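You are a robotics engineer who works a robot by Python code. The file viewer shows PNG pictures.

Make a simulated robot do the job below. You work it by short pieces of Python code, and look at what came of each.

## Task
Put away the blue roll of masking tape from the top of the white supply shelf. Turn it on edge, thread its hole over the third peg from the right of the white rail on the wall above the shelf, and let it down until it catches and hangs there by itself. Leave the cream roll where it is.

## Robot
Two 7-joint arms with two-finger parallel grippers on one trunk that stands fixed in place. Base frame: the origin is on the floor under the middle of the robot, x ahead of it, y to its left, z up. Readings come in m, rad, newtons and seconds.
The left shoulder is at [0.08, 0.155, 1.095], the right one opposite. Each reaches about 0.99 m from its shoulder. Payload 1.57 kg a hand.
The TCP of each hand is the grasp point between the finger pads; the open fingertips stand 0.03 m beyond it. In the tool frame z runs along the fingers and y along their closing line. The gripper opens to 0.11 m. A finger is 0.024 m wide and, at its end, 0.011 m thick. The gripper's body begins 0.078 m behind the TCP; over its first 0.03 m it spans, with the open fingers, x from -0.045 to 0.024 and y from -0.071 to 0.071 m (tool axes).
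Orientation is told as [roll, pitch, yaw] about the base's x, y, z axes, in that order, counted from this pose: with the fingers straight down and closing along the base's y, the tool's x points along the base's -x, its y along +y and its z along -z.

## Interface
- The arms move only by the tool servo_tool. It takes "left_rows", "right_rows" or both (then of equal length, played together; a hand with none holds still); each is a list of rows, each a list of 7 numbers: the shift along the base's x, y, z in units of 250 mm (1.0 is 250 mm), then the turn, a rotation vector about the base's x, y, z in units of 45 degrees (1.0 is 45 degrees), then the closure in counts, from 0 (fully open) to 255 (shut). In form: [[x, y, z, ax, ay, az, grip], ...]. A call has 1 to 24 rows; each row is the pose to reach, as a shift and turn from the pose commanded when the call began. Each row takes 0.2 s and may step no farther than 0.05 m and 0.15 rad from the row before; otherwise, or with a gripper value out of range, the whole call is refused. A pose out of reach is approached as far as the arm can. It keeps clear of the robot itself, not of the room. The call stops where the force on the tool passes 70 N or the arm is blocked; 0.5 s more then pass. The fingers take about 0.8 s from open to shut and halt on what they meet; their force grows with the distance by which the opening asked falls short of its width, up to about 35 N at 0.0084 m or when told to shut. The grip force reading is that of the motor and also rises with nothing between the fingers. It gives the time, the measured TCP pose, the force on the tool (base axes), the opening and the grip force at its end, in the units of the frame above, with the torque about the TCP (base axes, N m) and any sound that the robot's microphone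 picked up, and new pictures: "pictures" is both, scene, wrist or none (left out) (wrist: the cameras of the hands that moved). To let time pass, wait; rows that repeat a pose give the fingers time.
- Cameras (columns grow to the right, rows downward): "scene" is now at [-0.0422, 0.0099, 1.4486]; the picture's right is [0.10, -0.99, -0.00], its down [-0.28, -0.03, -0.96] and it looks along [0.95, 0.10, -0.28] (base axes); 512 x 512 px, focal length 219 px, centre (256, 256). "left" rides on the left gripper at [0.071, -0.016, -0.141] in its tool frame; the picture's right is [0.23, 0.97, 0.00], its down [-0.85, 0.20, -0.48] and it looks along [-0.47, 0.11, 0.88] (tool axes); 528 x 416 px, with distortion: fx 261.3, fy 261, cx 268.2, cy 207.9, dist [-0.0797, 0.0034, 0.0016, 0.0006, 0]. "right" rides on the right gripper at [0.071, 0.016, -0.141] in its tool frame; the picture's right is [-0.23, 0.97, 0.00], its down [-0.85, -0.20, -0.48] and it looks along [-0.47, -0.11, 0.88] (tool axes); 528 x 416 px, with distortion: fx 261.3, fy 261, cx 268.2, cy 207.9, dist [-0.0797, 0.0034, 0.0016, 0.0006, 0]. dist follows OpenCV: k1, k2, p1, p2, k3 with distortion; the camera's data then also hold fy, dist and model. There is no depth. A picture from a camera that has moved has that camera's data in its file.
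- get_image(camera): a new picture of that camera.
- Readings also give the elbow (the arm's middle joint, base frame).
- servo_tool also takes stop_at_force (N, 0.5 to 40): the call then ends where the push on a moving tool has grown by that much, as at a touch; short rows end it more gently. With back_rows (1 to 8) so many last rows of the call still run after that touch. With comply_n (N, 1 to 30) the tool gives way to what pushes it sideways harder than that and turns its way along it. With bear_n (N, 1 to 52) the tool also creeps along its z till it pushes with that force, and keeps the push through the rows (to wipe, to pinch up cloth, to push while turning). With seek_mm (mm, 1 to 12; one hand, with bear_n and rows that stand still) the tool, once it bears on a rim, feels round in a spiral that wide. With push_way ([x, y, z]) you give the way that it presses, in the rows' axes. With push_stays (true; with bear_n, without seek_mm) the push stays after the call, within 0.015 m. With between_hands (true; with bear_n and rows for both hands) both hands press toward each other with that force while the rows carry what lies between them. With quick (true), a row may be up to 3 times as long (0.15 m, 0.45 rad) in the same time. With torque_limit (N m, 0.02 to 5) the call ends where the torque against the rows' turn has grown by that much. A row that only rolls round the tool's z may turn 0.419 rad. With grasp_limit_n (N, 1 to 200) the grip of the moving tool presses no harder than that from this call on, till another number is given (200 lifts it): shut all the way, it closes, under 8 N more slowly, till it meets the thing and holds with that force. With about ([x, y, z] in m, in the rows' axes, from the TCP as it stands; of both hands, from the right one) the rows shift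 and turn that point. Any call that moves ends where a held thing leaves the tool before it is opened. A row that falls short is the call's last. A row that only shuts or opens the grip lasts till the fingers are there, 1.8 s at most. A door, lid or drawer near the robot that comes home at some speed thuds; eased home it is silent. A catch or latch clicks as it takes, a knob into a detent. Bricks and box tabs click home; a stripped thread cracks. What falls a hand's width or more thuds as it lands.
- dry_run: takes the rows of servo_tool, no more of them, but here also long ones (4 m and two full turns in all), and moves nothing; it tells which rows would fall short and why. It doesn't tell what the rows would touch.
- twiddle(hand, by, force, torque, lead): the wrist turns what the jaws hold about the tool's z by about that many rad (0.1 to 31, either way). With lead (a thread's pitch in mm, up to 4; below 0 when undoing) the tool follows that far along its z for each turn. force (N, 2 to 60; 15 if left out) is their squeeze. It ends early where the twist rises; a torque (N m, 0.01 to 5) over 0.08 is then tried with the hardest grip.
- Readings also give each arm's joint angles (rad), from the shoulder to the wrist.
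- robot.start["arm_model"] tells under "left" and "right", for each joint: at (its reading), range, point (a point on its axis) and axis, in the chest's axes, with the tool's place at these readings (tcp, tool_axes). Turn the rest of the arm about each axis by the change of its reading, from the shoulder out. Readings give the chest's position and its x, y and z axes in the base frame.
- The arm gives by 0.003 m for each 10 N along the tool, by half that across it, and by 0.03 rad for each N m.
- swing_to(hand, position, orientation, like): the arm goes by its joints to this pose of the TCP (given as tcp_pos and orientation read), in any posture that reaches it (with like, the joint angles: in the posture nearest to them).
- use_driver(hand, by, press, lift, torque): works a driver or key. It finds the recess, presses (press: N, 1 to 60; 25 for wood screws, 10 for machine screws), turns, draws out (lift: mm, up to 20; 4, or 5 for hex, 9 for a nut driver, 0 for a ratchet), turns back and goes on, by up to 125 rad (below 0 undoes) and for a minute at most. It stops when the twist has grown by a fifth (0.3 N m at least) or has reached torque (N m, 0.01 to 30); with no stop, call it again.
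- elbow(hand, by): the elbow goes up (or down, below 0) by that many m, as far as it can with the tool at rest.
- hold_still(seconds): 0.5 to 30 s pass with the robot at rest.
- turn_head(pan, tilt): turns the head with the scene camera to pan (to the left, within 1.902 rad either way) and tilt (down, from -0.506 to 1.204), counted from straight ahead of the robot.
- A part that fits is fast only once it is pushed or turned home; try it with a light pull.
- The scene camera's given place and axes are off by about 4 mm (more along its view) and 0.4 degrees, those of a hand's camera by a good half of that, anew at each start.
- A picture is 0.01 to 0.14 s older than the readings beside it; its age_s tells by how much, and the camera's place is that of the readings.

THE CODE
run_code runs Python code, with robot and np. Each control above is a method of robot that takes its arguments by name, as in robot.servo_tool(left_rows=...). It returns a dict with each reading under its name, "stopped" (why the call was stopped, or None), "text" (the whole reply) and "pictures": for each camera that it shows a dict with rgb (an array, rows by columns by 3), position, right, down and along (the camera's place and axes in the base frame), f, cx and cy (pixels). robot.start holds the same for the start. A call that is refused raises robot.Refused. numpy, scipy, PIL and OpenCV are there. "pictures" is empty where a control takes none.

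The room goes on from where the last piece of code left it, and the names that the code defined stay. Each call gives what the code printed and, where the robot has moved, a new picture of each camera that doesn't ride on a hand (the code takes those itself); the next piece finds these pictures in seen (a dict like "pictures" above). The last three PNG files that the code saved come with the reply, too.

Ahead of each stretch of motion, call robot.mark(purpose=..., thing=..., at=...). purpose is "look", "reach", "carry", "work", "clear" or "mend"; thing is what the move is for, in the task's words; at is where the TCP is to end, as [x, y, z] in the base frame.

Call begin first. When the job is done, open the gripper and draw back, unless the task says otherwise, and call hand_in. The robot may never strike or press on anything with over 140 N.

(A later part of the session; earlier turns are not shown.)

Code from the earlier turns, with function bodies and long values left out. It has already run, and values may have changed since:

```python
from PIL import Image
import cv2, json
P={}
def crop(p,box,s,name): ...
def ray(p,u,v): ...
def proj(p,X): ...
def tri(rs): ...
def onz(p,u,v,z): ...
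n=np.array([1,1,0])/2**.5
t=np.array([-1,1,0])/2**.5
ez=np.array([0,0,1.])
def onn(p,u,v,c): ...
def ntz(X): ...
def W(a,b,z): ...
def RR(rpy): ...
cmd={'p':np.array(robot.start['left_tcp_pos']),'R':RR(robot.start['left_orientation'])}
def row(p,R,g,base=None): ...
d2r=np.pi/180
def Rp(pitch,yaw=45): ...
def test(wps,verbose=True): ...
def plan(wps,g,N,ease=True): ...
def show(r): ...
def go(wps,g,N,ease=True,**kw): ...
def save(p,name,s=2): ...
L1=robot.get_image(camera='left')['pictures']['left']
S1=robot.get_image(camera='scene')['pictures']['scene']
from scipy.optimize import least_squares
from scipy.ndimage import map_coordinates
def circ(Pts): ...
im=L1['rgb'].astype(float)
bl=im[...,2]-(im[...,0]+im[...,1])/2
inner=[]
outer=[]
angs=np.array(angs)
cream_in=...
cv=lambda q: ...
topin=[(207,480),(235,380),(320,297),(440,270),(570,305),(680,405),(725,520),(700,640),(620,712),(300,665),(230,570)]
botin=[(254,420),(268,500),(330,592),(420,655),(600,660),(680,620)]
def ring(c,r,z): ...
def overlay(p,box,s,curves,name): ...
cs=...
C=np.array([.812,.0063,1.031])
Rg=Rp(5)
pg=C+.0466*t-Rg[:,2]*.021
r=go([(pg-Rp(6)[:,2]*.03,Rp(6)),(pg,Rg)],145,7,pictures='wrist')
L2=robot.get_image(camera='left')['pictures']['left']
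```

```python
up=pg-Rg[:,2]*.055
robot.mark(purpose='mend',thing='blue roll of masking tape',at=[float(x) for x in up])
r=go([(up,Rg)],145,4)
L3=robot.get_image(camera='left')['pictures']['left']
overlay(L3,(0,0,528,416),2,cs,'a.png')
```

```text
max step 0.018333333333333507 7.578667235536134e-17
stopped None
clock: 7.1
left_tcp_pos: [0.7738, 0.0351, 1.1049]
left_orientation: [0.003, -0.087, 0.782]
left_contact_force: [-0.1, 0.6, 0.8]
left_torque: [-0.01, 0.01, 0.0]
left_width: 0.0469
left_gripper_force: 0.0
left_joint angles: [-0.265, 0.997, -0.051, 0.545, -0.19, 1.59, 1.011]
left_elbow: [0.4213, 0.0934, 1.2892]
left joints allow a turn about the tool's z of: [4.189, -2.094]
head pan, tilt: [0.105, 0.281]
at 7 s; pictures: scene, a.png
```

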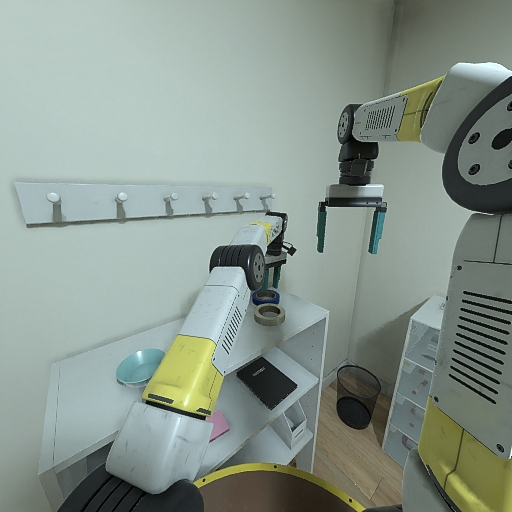

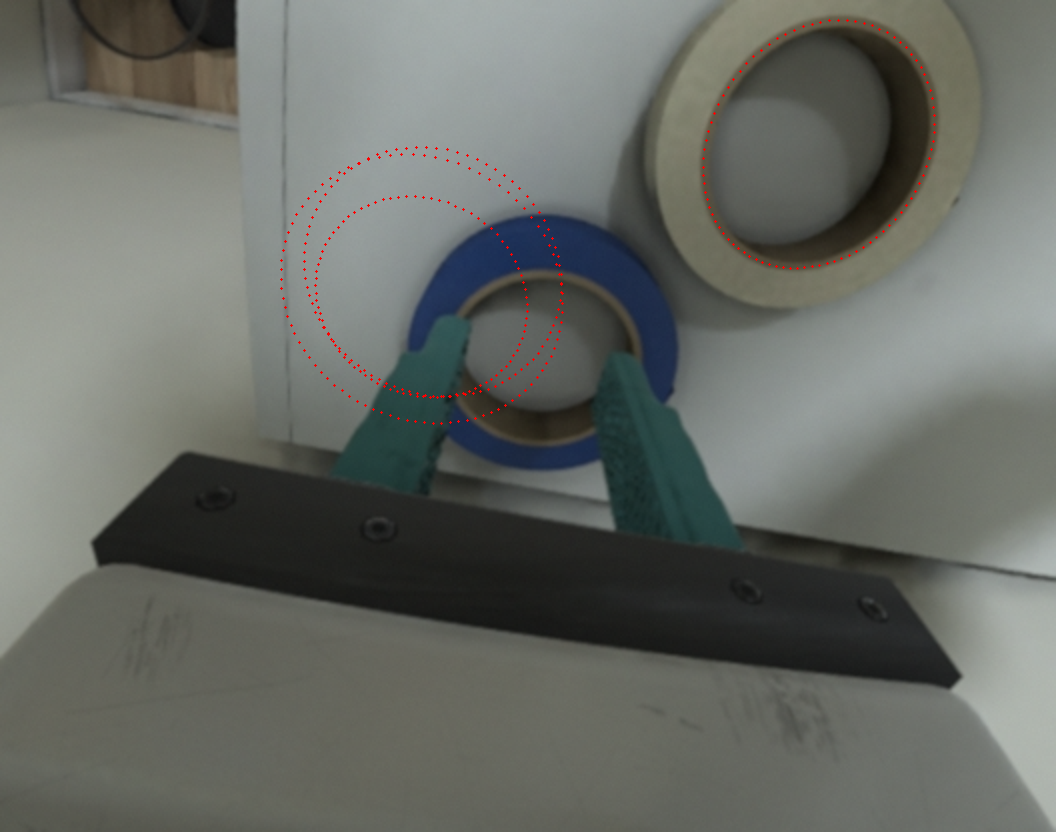

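```python
def fitblue(p,c0,z,skip):
    im=p['rgb'].astype(float); bl=im[...,2]-np.maximum(im[...,0],im[...,1])
    pts=[]
    for a in np.arange(0,360,5):
        if skip(a): continue
        rr=np.arange(25,85,.25); u=c0[0]+rr*np.cos(a*d2r); v=c0[1]+rr*np.sin(a*d2r)
        pr=map_coordinates(bl,[v,u],order=1)
        if pr.max()<18: continue
        i=np.where(pr>pr.max()*.4)[0]; pts.append(onz(p,u[i[0]],v[i[0]],z))
    return circ(np.array(pts))
sk=lambda a: not(65<a<130 or 215<a<340)
L3b=robot.get_image(camera='left')['pictures']['left']
for z in [1.038,1.041,1.044]:
    print(z,fitblue(L2,(276,196),z,sk),fitblue(L3,(272,178),z,sk),fitblue(L3b,(272,178),z,sk))
c=fitblue(L3b,(272,178),1.041,sk)[0]
C=np.r_[c,1.031]; cream=np.array([.6567,.0338,1.031])
print(ntz(C),ntz(cream),np.linalg.norm(C-cream))
for w in [.047,.04]:
    corner=C+(.0466+w/2+.013)*t-.014*n
    print(w,'clear to cream',np.linalg.norm(corner-cream)-.057)
```

```text
1.038 (array([0.7842, 0.0582]), np.float64(0.043749958835633415), np.float64(0.0002309939425964568)) (array([0.7856, 0.0564]), np.float64(0.04362988824928801), np.float64(0.00011812909899734902)) (array([0.7856, 0.0565]), np.float64(0.0436602071374528), np.float64(8.625391087699685e-05))
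1.041 (array([0.7831, 0.0567]), np.float64(0.04298151693571775), np.float64(0.000226936671941951)) (array([0.7847, 0.0551]), np.float64(0.042978047289392994), np.float64(0.00011636422202029946)) (array([0.7848, 0.0551]), np.float64(0.04300791320611549), np.float64(8.496525683002618e-05))
1.044 (array([0.782 , 0.0552]), np.float64(0.04221307503579172), np.float64(0.000222879401287447)) (array([0.7839, 0.0537]), np.float64(0.04232620632949246), np.float64(0.00011459934504324363)) (array([0.7839, 0.0538]), np.float64(0.04235561927479057), np.float64(8.367660278305931e-05))
[ 0.5939 -0.516   1.031 ] [ 0.4883 -0.4405  1.031 ] 0.12983798429409973
0.047 clear to cream 0.03494538531207384
0.04 clear to cream 0.03472238256220075
at 7 s; pictures: none, as the robot has not moved
```

```python
C=np.array([.7847,.0551,1.033])
pg=C+.0466*t-Rg[:,2]*.021
ab=pg-Rg[:,2]*.034
robot.mark(purpose='reach',thing='blue roll of masking tape',at=[float(x) for x in pg])
r=go([((cmd['p']*.35+ab*.65)+.007*ez,Rg),(ab,Rg)],145,4,pictures='wrist')
L4=r['pictures']['left']
c0=proj(L4,np.r_[C[:2],1.041])[0]
fit=fitblue(L4,c0,1.041,lambda a:not(a>150 or a<10)); print(fit)
if np.linalg.norm(fit[0]-C[:2])<.005:
    r=go([(pg,Rg)],145,4,ease=False,stop_at_force=6)
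L5=robot.get_image(camera='left')['pictures']['left']
cs=[ring(C,.0572,1.041),ring(C,.043,1.041),ring((.6567,.0338),.0413,1.04)]
overlay(L5,(0,0,528,416),2,cs,'a.png')
```

```text
max step 0.020206031810700676 7.578667235536134e-17
stopped None
clock: 8.9
left_tcp_pos: [0.7483, 0.0838, 1.0866]
left_orientation: [0.003, -0.087, 0.782]
left_contact_force: [-0.3, 0.6, 0.5]
left_torque: [0.03, 0.01, 0.01]
left_width: 0.0469
left_gripper_force: 0.1
left_joint angles: [-0.215, 0.812, -0.058, 0.934, -0.192, 1.377, 0.988]
left_elbow: [0.3837, 0.1289, 1.3426]
left joints allow a turn about the tool's z of: [4.189, -2.269]
head pan, tilt: [0.105, 0.281]
(array([0.7861, 0.0538]), np.float64(0.04327746909209051), np.float64(6.926917981232489e-05))
max step 0.008500000000000047 7.578667235536134e-17
stopped None
clock: 10.7
left_tcp_pos: [0.7471, 0.0877, 1.0522]
left_orientation: [0.001, -0.087, 0.782]
left_contact_force: [-0.8, 0.2, 0.3]
left_torque: [0.02, 0.01, 0.01]
left_width: 0.0469
left_gripper_force: 0.0
left_joint angles: [-0.204, 0.82, -0.063, 1.014, -0.192, 1.285, 0.991]
left_elbow: [0.3877, 0.1334, 1.3431]
left joints allow a turn about the tool's z of: [4.363, -2.269]
head pan, tilt: [0.105, 0.281]
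at 11 s; pictures: scene, a.png
```

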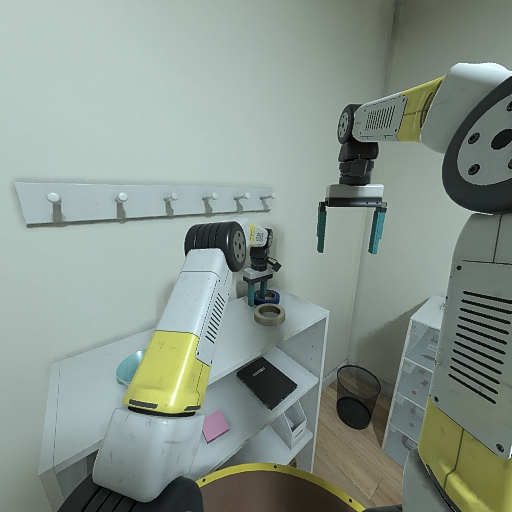

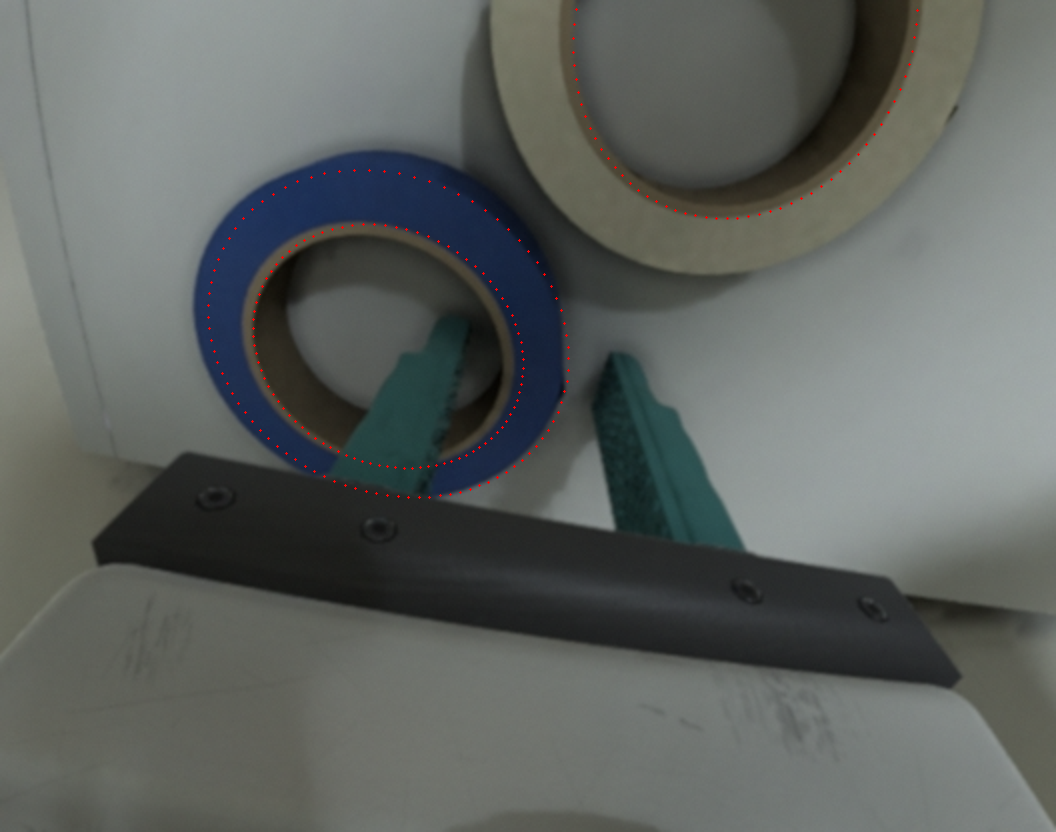

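```python
r=robot.servo_tool(left_rows=[[0,0,0,0,0,0,255]],grasp_limit_n=30); cmd['g']=255; show(r)
L6=robot.get_image(camera='left')['pictures']['left']
overlay(L6,(0,0,528,416),2,cs,'a.png')
fit=fitblue(L6,(195,172),1.041,lambda a:not(a>150 or a<-10 or a>300) or a>340); print(fit)
Tp=np.array(r['left_tcp_pos']); TR=RR(r['left_orientation'])
c_tool=TR.T@(np.r_[fit[0],1.041]-Tp); a_tool=TR.T@(-ez); print(c_tool,a_tool)
# pegs from scene
cv=lambda q:(150+q[0]/8-.5,175+q[1]/8-.5)
for nm,b,k in [('4',(128,196),(197,172)),('3',(436,187),(523,168)),('2',(682,186),(776,166)),('1',(886,183),(990,166))]:
    B=onn(S1,*cv(b),.68); o,d=ray(S1,*cv(k)); K=o+d*((B-o)@t)/(d@t); print(nm,ntz(B),ntz(K))
print(ntz(cmd['p']))
```

```text
stopped None
clock: 12.2
left_tcp_pos: [0.7494, 0.0871, 1.0537]
left_orientation: [0.006, -0.085, 0.781]
left_contact_force: [0.3, 0.3, 1.0]
left_mean force: [-0.03, -0.07, 0.23]
left_torque: [0.01, -0.05, 0.01]
left_width: 0.0191
left_gripper_force: 26.8
left_joint angles: [-0.204, 0.827, -0.063, 1.0, -0.192, 1.297, 0.991]
left_elbow: [0.3877, 0.1314, 1.3372]
left joints allow a turn about the tool's z of: [4.363, -2.269]
head pan, tilt: [0.105, 0.281]
(array([0.7866, 0.0564]), np.float64(0.043724372516509125), np.float64(5.707658814195834e-05))
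[-0.0037 -0.0481  0.0128] [ 0.0849 -0.006   0.9964]
4 [ 0.68   -0.1812  1.4286] [ 0.6026 -0.1812  1.4383]
3 [ 0.68   -0.3075  1.4298] [ 0.6041 -0.3075  1.4384]
2 [ 0.68   -0.4313  1.4282] [ 0.6067 -0.4313  1.4379]
1 [ 0.68   -0.5548  1.4277] [ 0.6037 -0.5548  1.4368]
[ 0.592  -0.4693  1.0539]
at 12 s; pictures: scene, a.png
```

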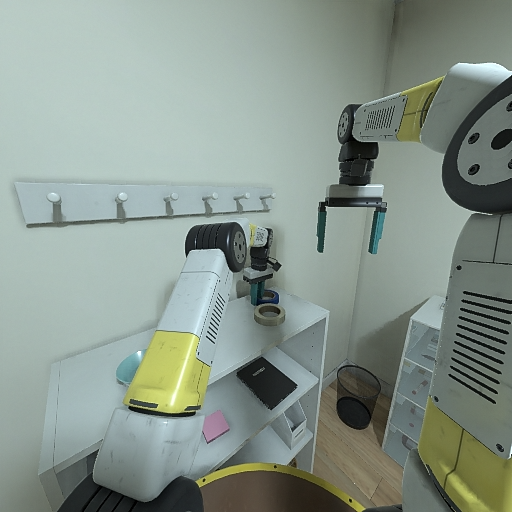

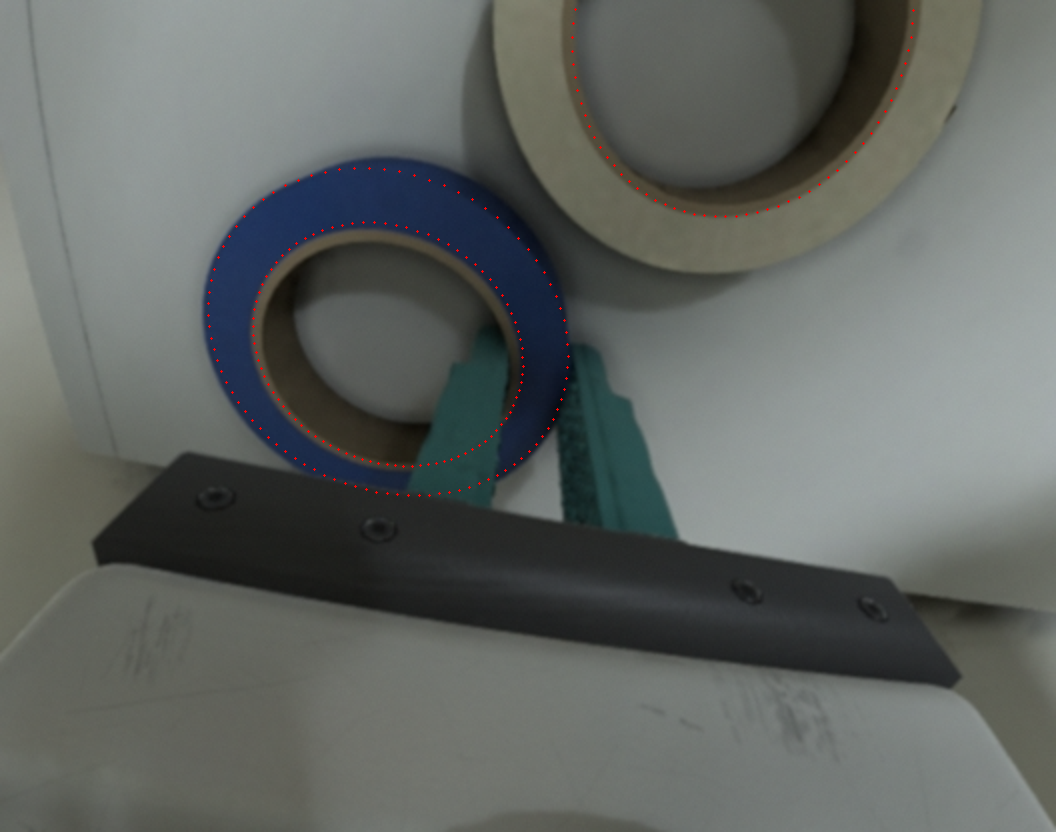

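```python
p_pre=W(.53,-.255,1.436)
wps=[(W(.585,-.466,1.105),Rp(8)),(W(.555,-.41,1.18),Rp(26)),(W(.535,-.33,1.26),Rp(50)),(W(.527,-.275,1.35),Rp(75)),(p_pre,Rp(93))]
rows=plan(wps,255,22)
d=robot.dry_run(left_rows=rows); print(d['text'])
if 'every row is in reach' in d['text']:
    robot.mark(purpose='carry',thing='blue roll of masking tape',at=[float(x) for x in p_pre])
    r=go(wps,255,22)
    L7=robot.get_image(camera='left')['pictures']['left']; S7=robot.get_image(camera='scene')['pictures']['scene']
    save(L7,'a.png'); save(S7,'b.png')
```

```text
max step 0.03266969584415581 0.11483769879639476
every row is in reach
max step 0.03266969584415581 0.11483769879639476
stopped None
clock: 17.0
left_tcp_pos: [0.5531, 0.1959, 1.4337]
left_orientation: [-3.122, -1.52, -2.377]
left_contact_force: [0.1, -0.6, -0.9]
left_torque: [-0.01, 0.02, 0.01]
left_width: 0.0191
left_gripper_force: 27.9
left_joint angles: [-0.796, -0.072, -0.236, 2.014, -1.829, 1.419, 1.869]
left_elbow: [0.0898, 0.218, 1.4807]
left joints allow a turn about the tool's z of: [4.887, -1.047]
head pan, tilt: [0.105, 0.281]
at 17 s; pictures: scene, a.png, b.png
```

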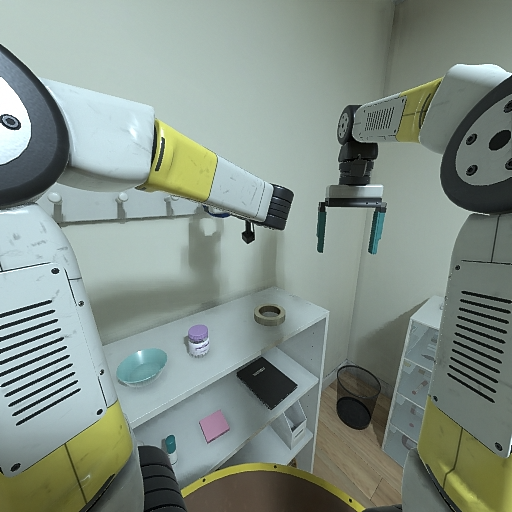

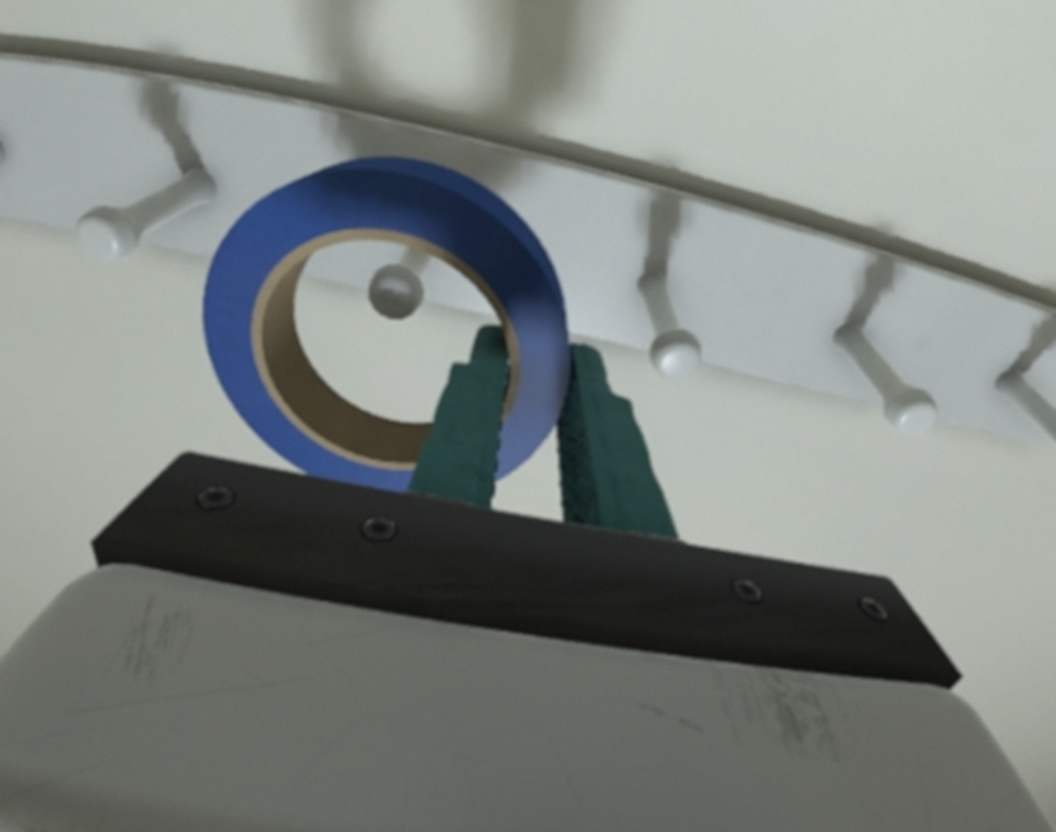

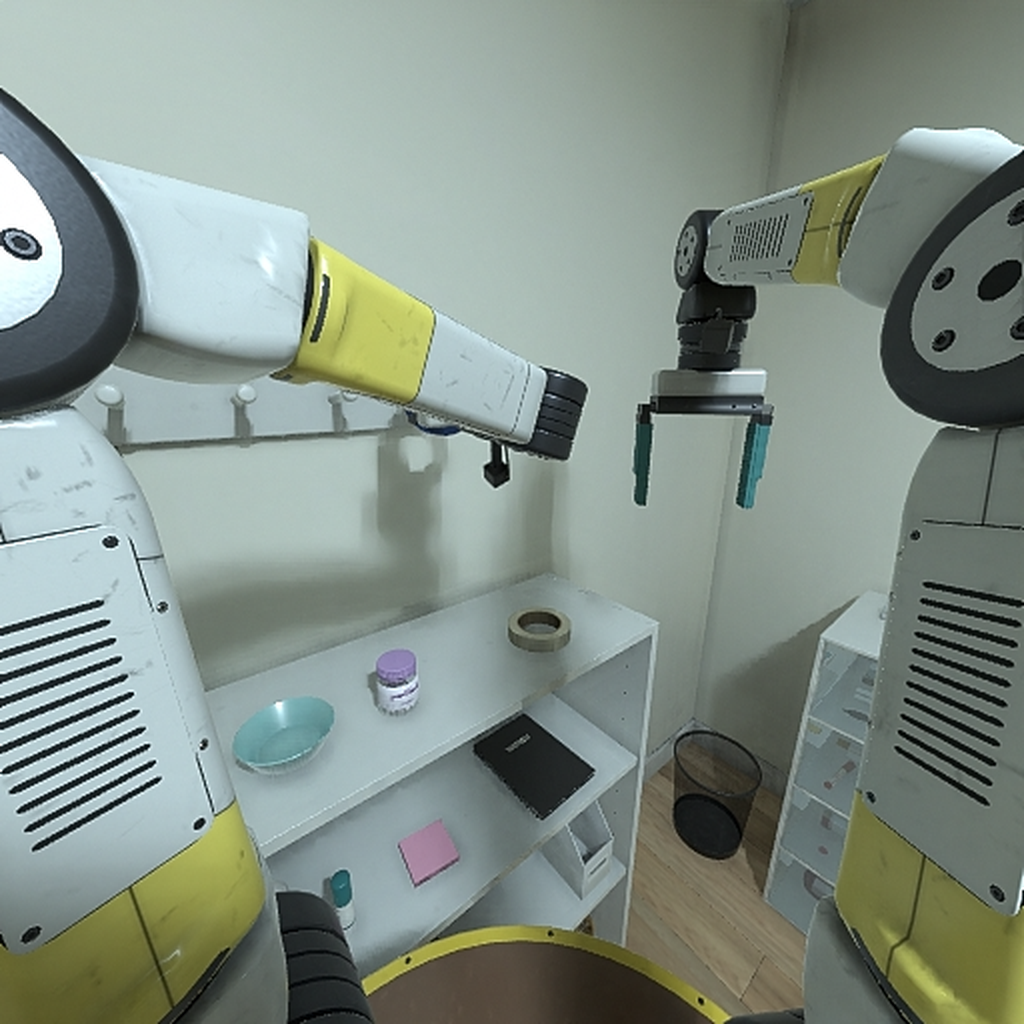

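```python
cv=lambda q:(150+q[0]/8-.5,175+q[1]/8-.5)
h=lambda q:(q[0]/2-.25,q[1]/2-.25)
for nm,sq,lq in [('k2',cv((773,166)),(107,233)),('k3',cv((521,168)),(396,291)),('k4',cv((196,172)),(675,353)),('k5',h((244,394)),(910,410)),('b2',cv((682,186)),(198,186)),('b4',cv((128,196)),(652,284))]:
    X,e=tri([ray(S1,*sq),ray(L7,*h(lq))]); print(nm,ntz(X),e)
for c in [.60,.61,.62]:
    print(c,[ntz(onn(L7,*h(q),c)) for q in [(107,233),(396,291),(675,353),(910,410)]])
for c in [.67,.68,.69]:
    print(c,[ntz(onn(L7,*h(q),c)) for q in [(198,186),(652,284),(848,334),(1008,379)]])
Tp=np.array(r['left_tcp_pos']); TR=RR(r['left_orientation'])
print('roll near face centre',ntz(Tp+TR@c_tool),'axis',ntz(TR@a_tool),'cam',ntz(L7['position']))
crop(L7,(20,60,130,150),8,'a.png'); crop(L7,(300,110,480,230),6,'b.png')
```

```text
k2 [ 0.6048 -0.4328  1.4375] [0.0037, 0.0037]
k3 [ 0.6132 -0.3132  1.4392] [0.0017, 0.0017]
k4 [ 0.6141 -0.1855  1.4392] [0.0013, 0.0013]
k5 [ 0.6133 -0.0579  1.4389] [0.0012, 0.0012]
b2 [ 0.6791 -0.4354  1.4289] [0.004, 0.004]
b4 [ 0.6912 -0.1854  1.4298] [0.0017, 0.0017]
0.6 [array([ 0.6   , -0.4336,  1.436 ]), array([ 0.6   , -0.3118,  1.4355]), array([ 0.6   , -0.1913,  1.4351]), array([ 0.6  , -0.071,  1.435])]
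0.61 [array([ 0.61  , -0.4416,  1.4398]), array([ 0.61  , -0.3139,  1.4393]), array([ 0.61  , -0.1876,  1.4389]), array([ 0.61  , -0.0615,  1.4388])]
0.62 [array([ 0.62  , -0.4496,  1.4436]), array([ 0.62  , -0.316 ,  1.4431]), array([ 0.62  , -0.1839,  1.4427]), array([ 0.62  , -0.0519,  1.4426])]
0.67 [array([ 0.67  , -0.4345,  1.4279]), array([ 0.67  , -0.1919,  1.426 ]), array([ 0.67  , -0.0715,  1.4254]), array([0.67  , 0.0479, 1.425 ])]
0.68 [array([ 0.68  , -0.4405,  1.4304]), array([ 0.68  , -0.1891,  1.4285]), array([ 0.68  , -0.0644,  1.4279]), array([0.68  , 0.0593, 1.4275])]
0.69 [array([ 0.69  , -0.4465,  1.433 ]), array([ 0.69  , -0.1864,  1.431 ]), array([ 0.69  , -0.0573,  1.4304]), array([0.69  , 0.0708, 1.4299])]
roll near face centre [ 0.5421 -0.3006  1.4381] axis [ 0.9994 -0.0072 -0.0342] cam [ 0.3936 -0.2681  1.3572]
at 17 s; pictures: a.png, b.png
```

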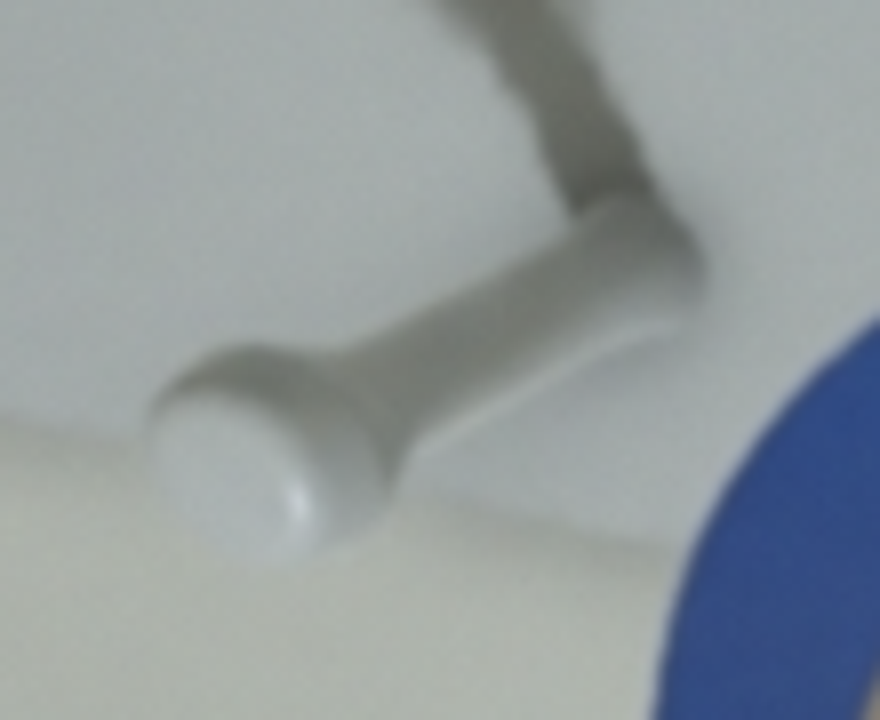

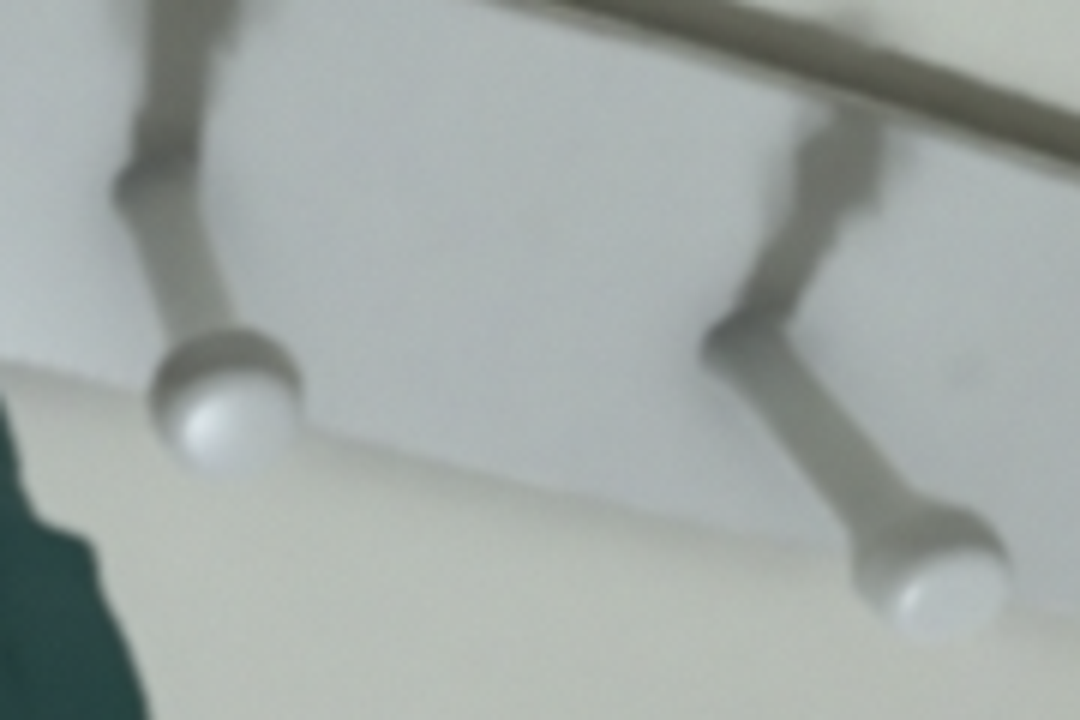

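```python
p_in=W(.628,-.265,1.425)
robot.mark(purpose='carry',thing='blue roll of masking tape, over the third peg from the right',at=[float(x) for x in p_in])
r=go([(W(.562,-.264,1.431),Rp(93)),(p_in,Rp(93))],255,16,ease=False,stop_at_force=5)
L8=robot.get_image(camera='left')['pictures']['left']
peg=np.array([W(a,-.314,1.439-(a-.61)*.125) for a in np.linspace(.61,.683,20)])
overlay(L8,(0,0,528,416),2,[peg,peg+.127*t,peg-.127*t],'a.png')
print(ntz(np.array(r['left_tcp_pos'])))
```

```text
max step 0.006453602031875985 0.0
stopped None
clock: 21.5
left_tcp_pos: [0.63, 0.2572, 1.4234]
left_orientation: [-3.126, -1.521, -2.371]
left_contact_force: [0.1, 0.3, -1.6]
left_torque: [0.01, 0.05, 0.0]
left_width: 0.0191
left_gripper_force: 27.6
left_joint angles: [-0.653, 0.044, -0.356, 1.894, -1.915, 1.171, 1.941]
left_elbow: [0.1323, 0.1961, 1.4852]
left joints allow a turn about the tool's z of: [4.887, -1.047]
head pan, tilt: [0.105, 0.281]
[ 0.6273 -0.2636  1.4234]
at 21 s; pictures: scene, a.png
```

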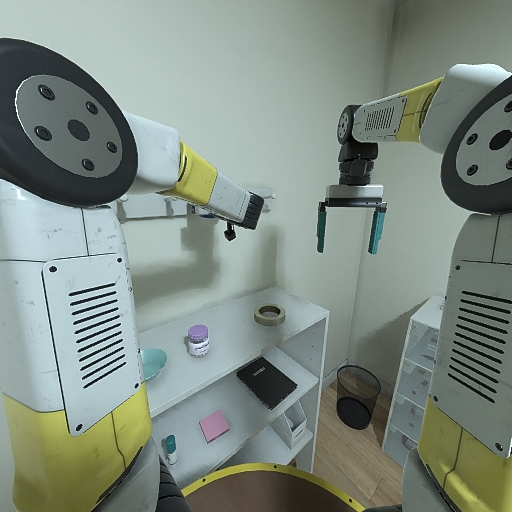

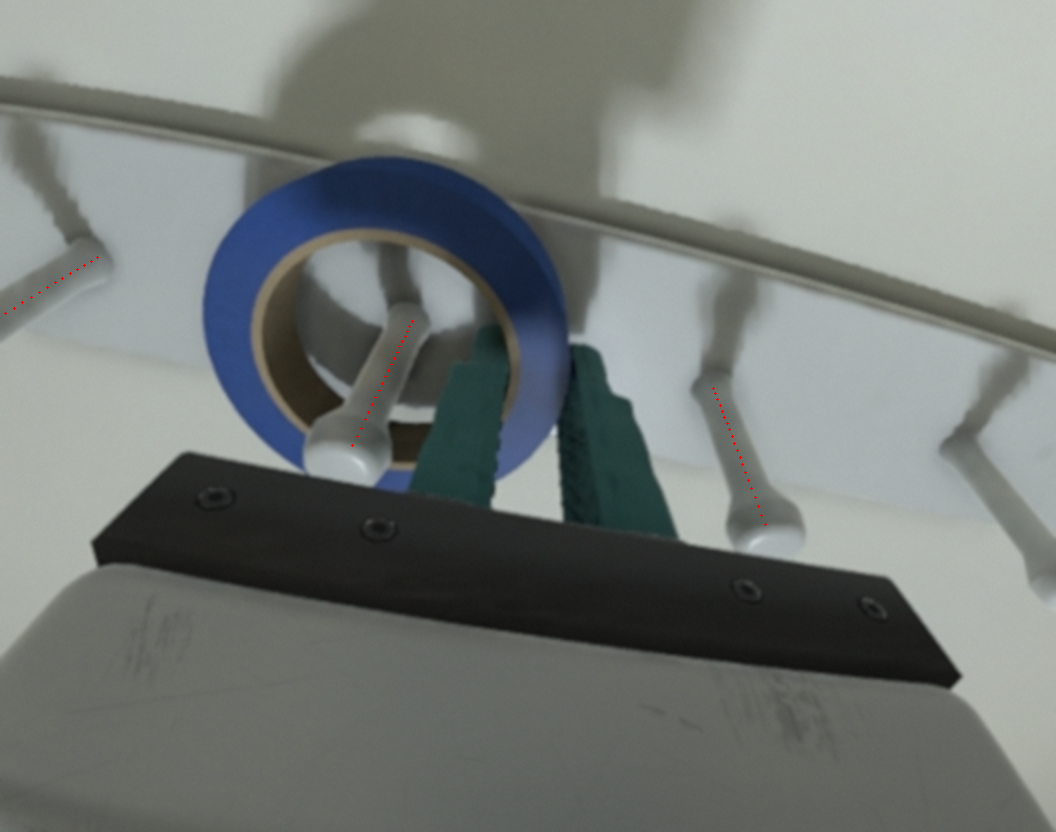

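```python
dz=np.cumsum([.003,.004,.004,.004,.003,.002]+[.001]*11)
rows=[row(cmd['p']-ez*d-t*.0028*min(1,d/.018)+n*.002*min(1,d/.018),cmd['R'],255) for d in dz]
robot.mark(purpose='carry',thing='blue roll of masking tape, down onto the peg',at=[float(x) for x in W(.63,-.2675,1.399)])
r=robot.servo_tool(left_rows=rows,stop_at_force=2); show(r)
print(ntz(np.array(r['left_tcp_pos'])))
L9=robot.get_image(camera='left')['pictures']['left']
overlay(L9,(0,0,528,416),2,[peg,peg+.127*t,peg-.127*t],'a.png')
```

```text
stopped stopped in row 9 (left hand): the force on the tool changed by as much as was asked; the commanded pose now lies on the row's line, as far along as the tool got
clock: 23.9
left_tcp_pos: [0.6335, 0.2556, 1.4025]
left_orientation: [-3.12, -1.52, -2.38]
left_contact_force: [0.8, 0.5, 0.0]
left_torque: [0.01, 0.01, -0.04]
left_width: 0.0191
left_gripper_force: 27.5
left_joint angles: [-0.639, 0.068, -0.36, 1.93, -1.939, 1.175, 2.007]
left_elbow: [0.1376, 0.1909, 1.4841]
left joints allow a turn about the tool's z of: [4.887, -0.873]
head pan, tilt: [0.105, 0.281]
stopped in row 9 (left hand): the force on the tool changed by as much as was asked; the commanded pose now lies on the row's line, as far along as the tool got
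[ 0.6287 -0.2672  1.4025]
at 24 s; pictures: scene, a.png
```

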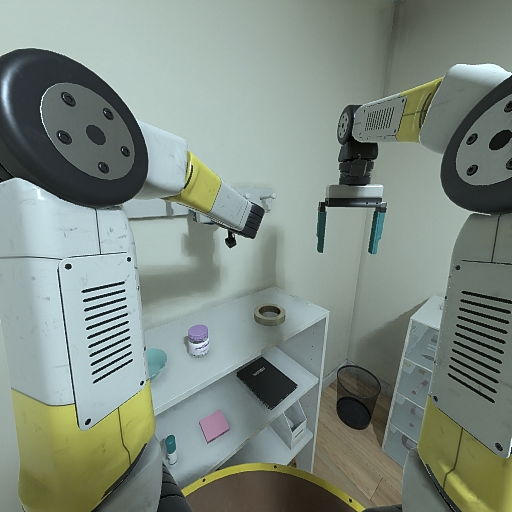

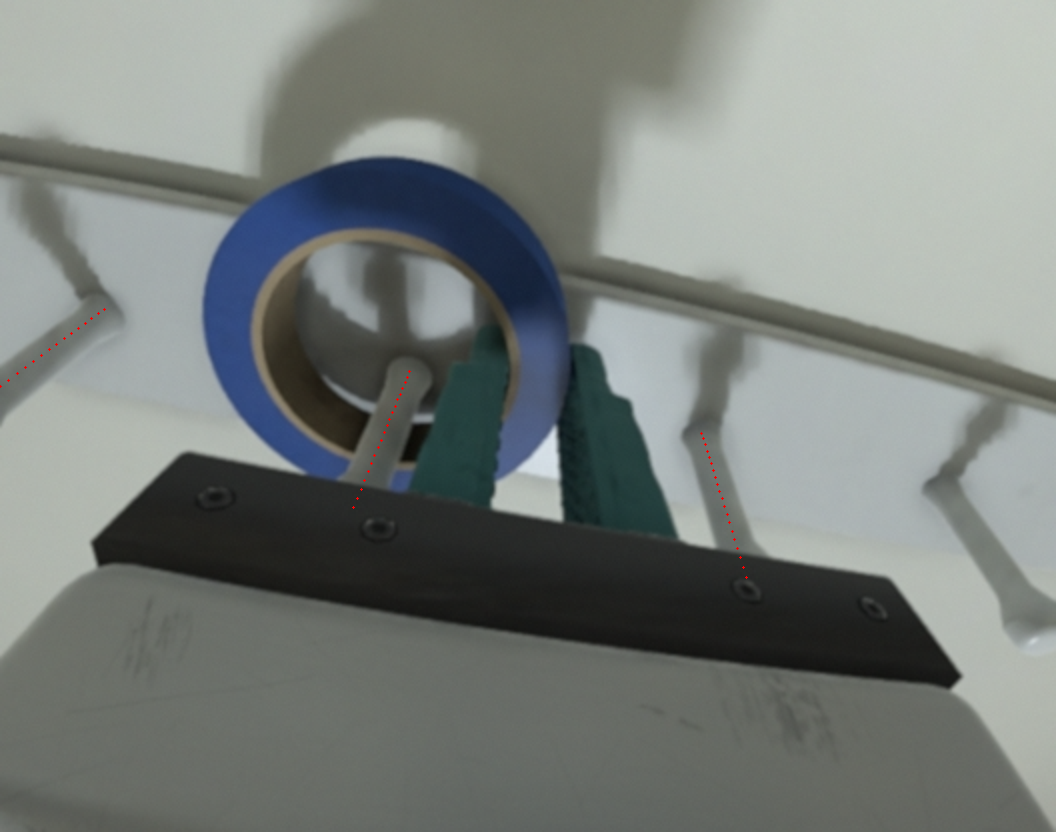

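```python
r=robot.hold_still(seconds=0.5); show(r)
cmd.update(p=np.array(r['left_tcp_pos']),R=Rp(93))
fz=r.get('left_mean force',r['left_contact_force'])[2]; print(fz)
if fz>-.45:
    robot.mark(purpose='clear',thing='blue roll of masking tape',at=[float(x) for x in W(.51,-.25,1.33)])
    r=robot.servo_tool(left_rows=[[0,0,0,0,0,0,170]]); cmd['g']=170; show(r)
L10=robot.get_image(camera='left')['pictures']['left']; save(L10,'a.png')
```

```text
stopped None
clock: 24.4
left_tcp_pos: [0.6335, 0.2556, 1.4025]
left_orientation: [-3.119, -1.52, -2.382]
left_contact_force: [0.4, 0.2, -0.6]
left_mean force: [0.31, -0.31, -0.18]
left_torque: [0.0, 0.04, 0.0]
left_width: 0.0191
left_gripper_force: 27.2
left_joint angles: [-0.639, 0.068, -0.36, 1.93, -1.939, 1.175, 2.007]
left_elbow: [0.1376, 0.1909, 1.4841]
head pan, tilt: [0.105, 0.281]
-0.18
stopped None
clock: 24.9
left_tcp_pos: [0.6344, 0.258, 1.4023]
left_orientation: [-3.135, -1.521, -2.363]
left_contact_force: [-0.6, -0.2, 0.2]
left_mean force: [-0.08, 0.0, -0.16]
left_torque: [0.0, 0.0, -0.03]
left_width: 0.0369
left_gripper_force: 0.0
left_joint angles: [-0.639, 0.068, -0.361, 1.929, -1.937, 1.171, 2.005]
left_elbow: [0.1376, 0.1909, 1.4841]
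left joints allow a turn about the tool's z of: [4.887, -0.873]
head pan, tilt: [0.105, 0.281]
at 25 s; pictures: scene, a.png
```

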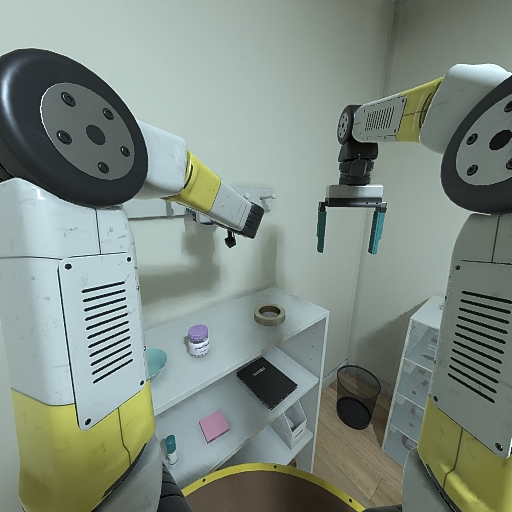

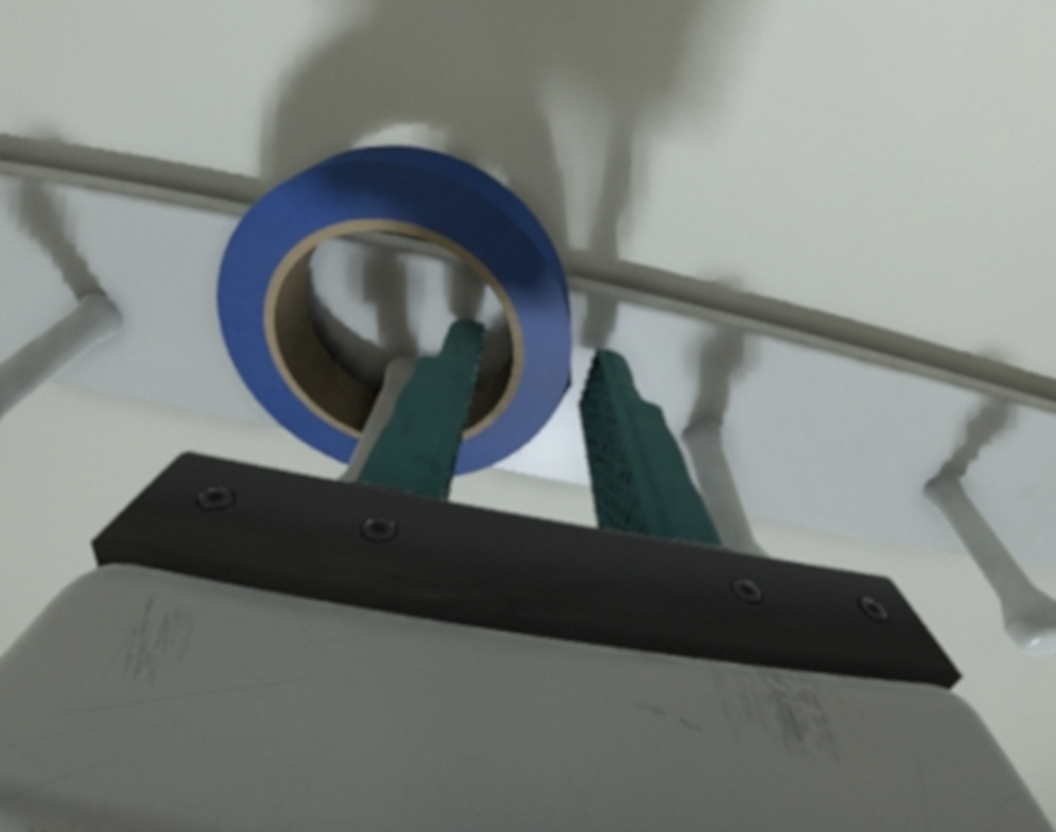

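```python
cmd['p']=np.array(r['left_tcp_pos']); a0=ntz(cmd['p'])
p_end=W(.50,-.245,1.34)
wps=[(W(.595,a0[1],a0[2]-.003),Rp(93)),(W(.56,a0[1],a0[2]-.008),Rp(93)),(p_end,Rp(93))]
rows=plan(wps,170,12)
for q in rows:
    nn=a0[0]+np.array(q[:3])@n*.25
    q[6]=float(round(170*np.clip((nn-.52)/.04,0,1)))
print([q[6] for q in rows])
d=robot.dry_run(left_rows=rows); print(d['text'])
if 'every row is in reach' in d['text']:
    robot.mark(purpose='clear',thing='blue roll of masking tape',at=[float(x) for x in p_end])
    r=robot.servo_tool(left_rows=rows); show(r)
    L11=robot.get_image(camera='left')['pictures']['left']; S11=robot.get_image(camera='scene')['pictures']['scene']
    save(L11,'a.png'); save(S11,'b.png')
```

```text
max step 0.018179681084384152 0.0
[170.0, 170.0, 170.0, 170.0, 170.0, 149.0, 90.0, 33.0, 0.0, 0.0, 0.0, 0.0]
every row is in reach
stopped None
clock: 27.8
left_tcp_pos: [0.527, 0.1794, 1.3392]
left_orientation: [3.111, -1.52, -2.326]
left_contact_force: [-0.6, -0.3, -0.3]
left_torque: [-0.02, -0.04, -0.02]
left_width: 0.1101
left_gripper_force: 0.1
left_joint angles: [-0.785, -0.021, -0.19, 2.264, -1.831, 1.518, 2.15]
left_elbow: [0.1054, 0.2017, 1.4844]
left joints allow a turn about the tool's z of: [5.061, -0.698]
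head pan, tilt: [0.105, 0.281]
at 28 s; pictures: scene, a.png, b.png
```

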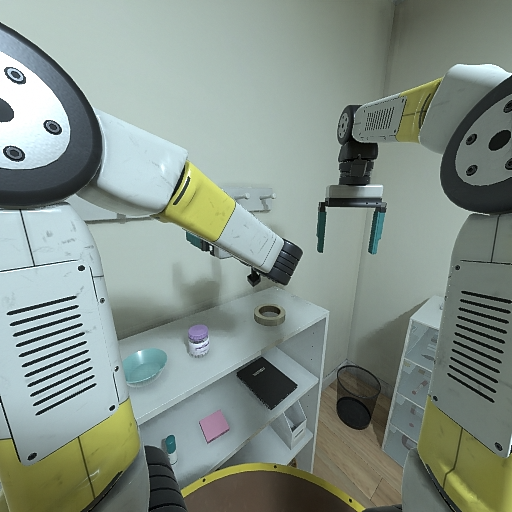

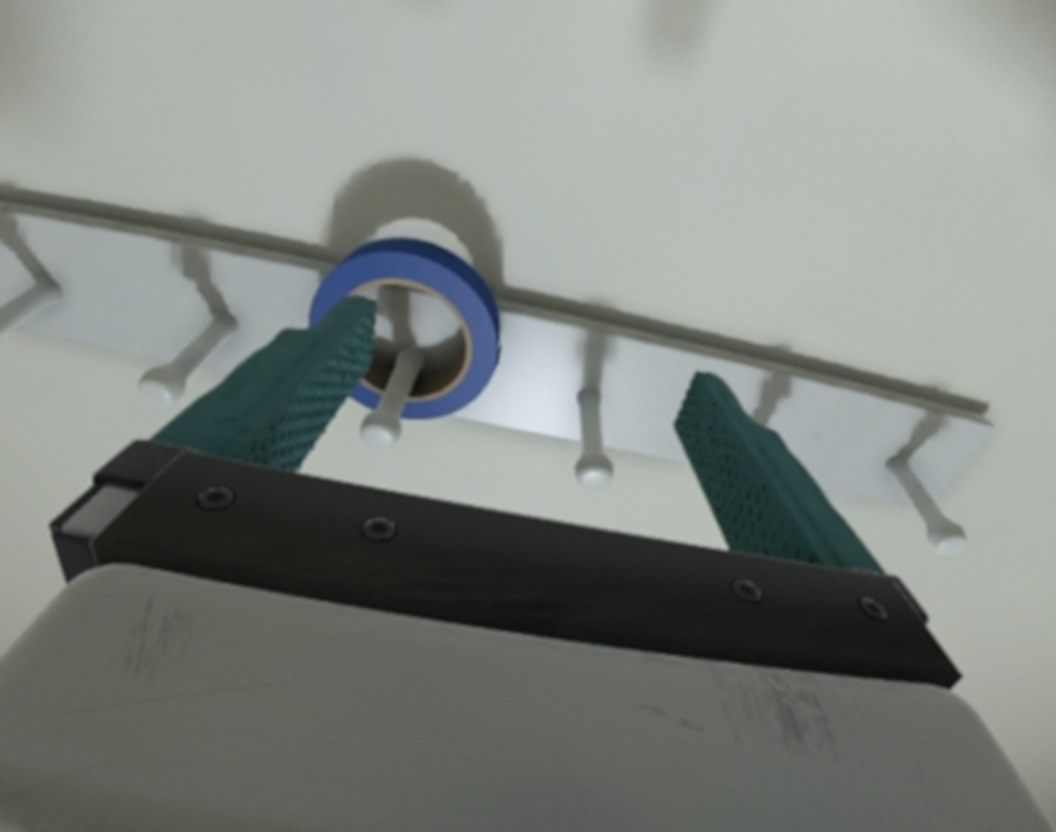

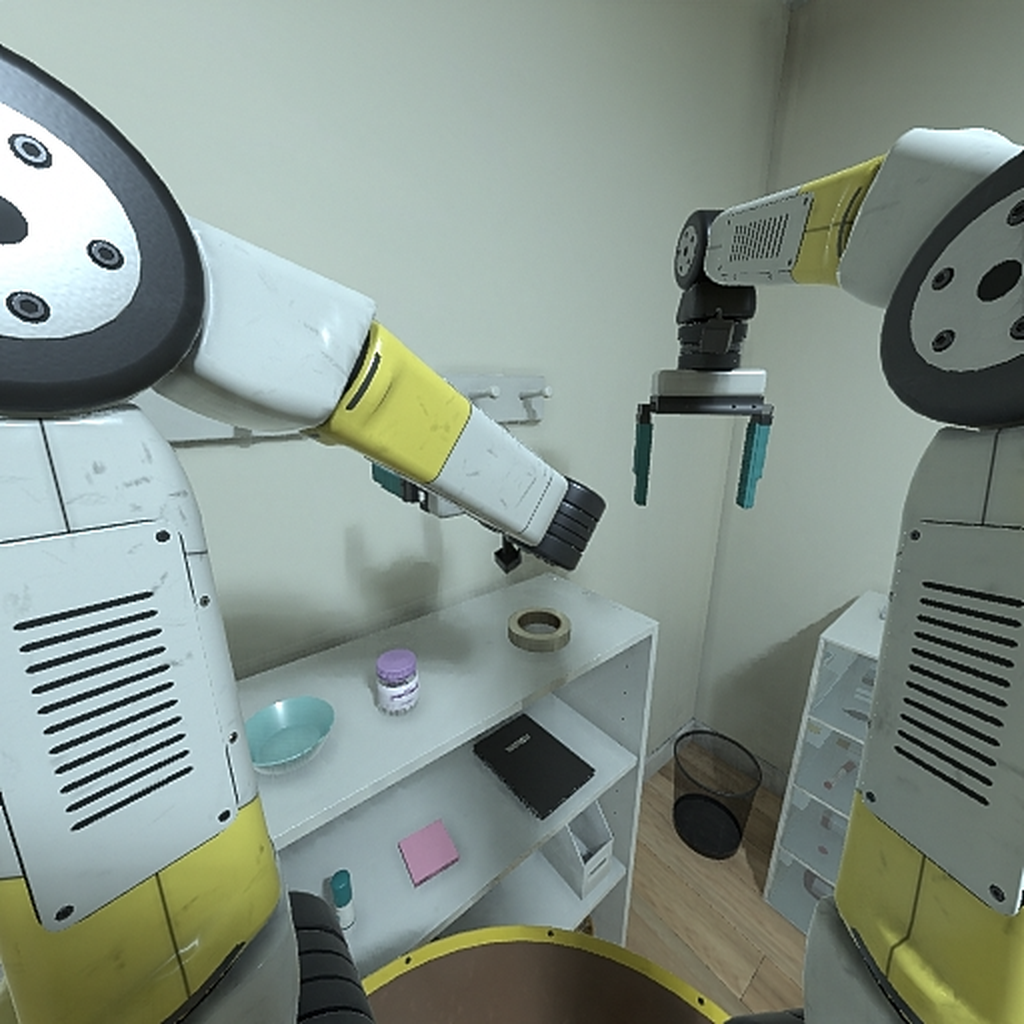

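Request:
hand_in()

```text
Handed in.
```

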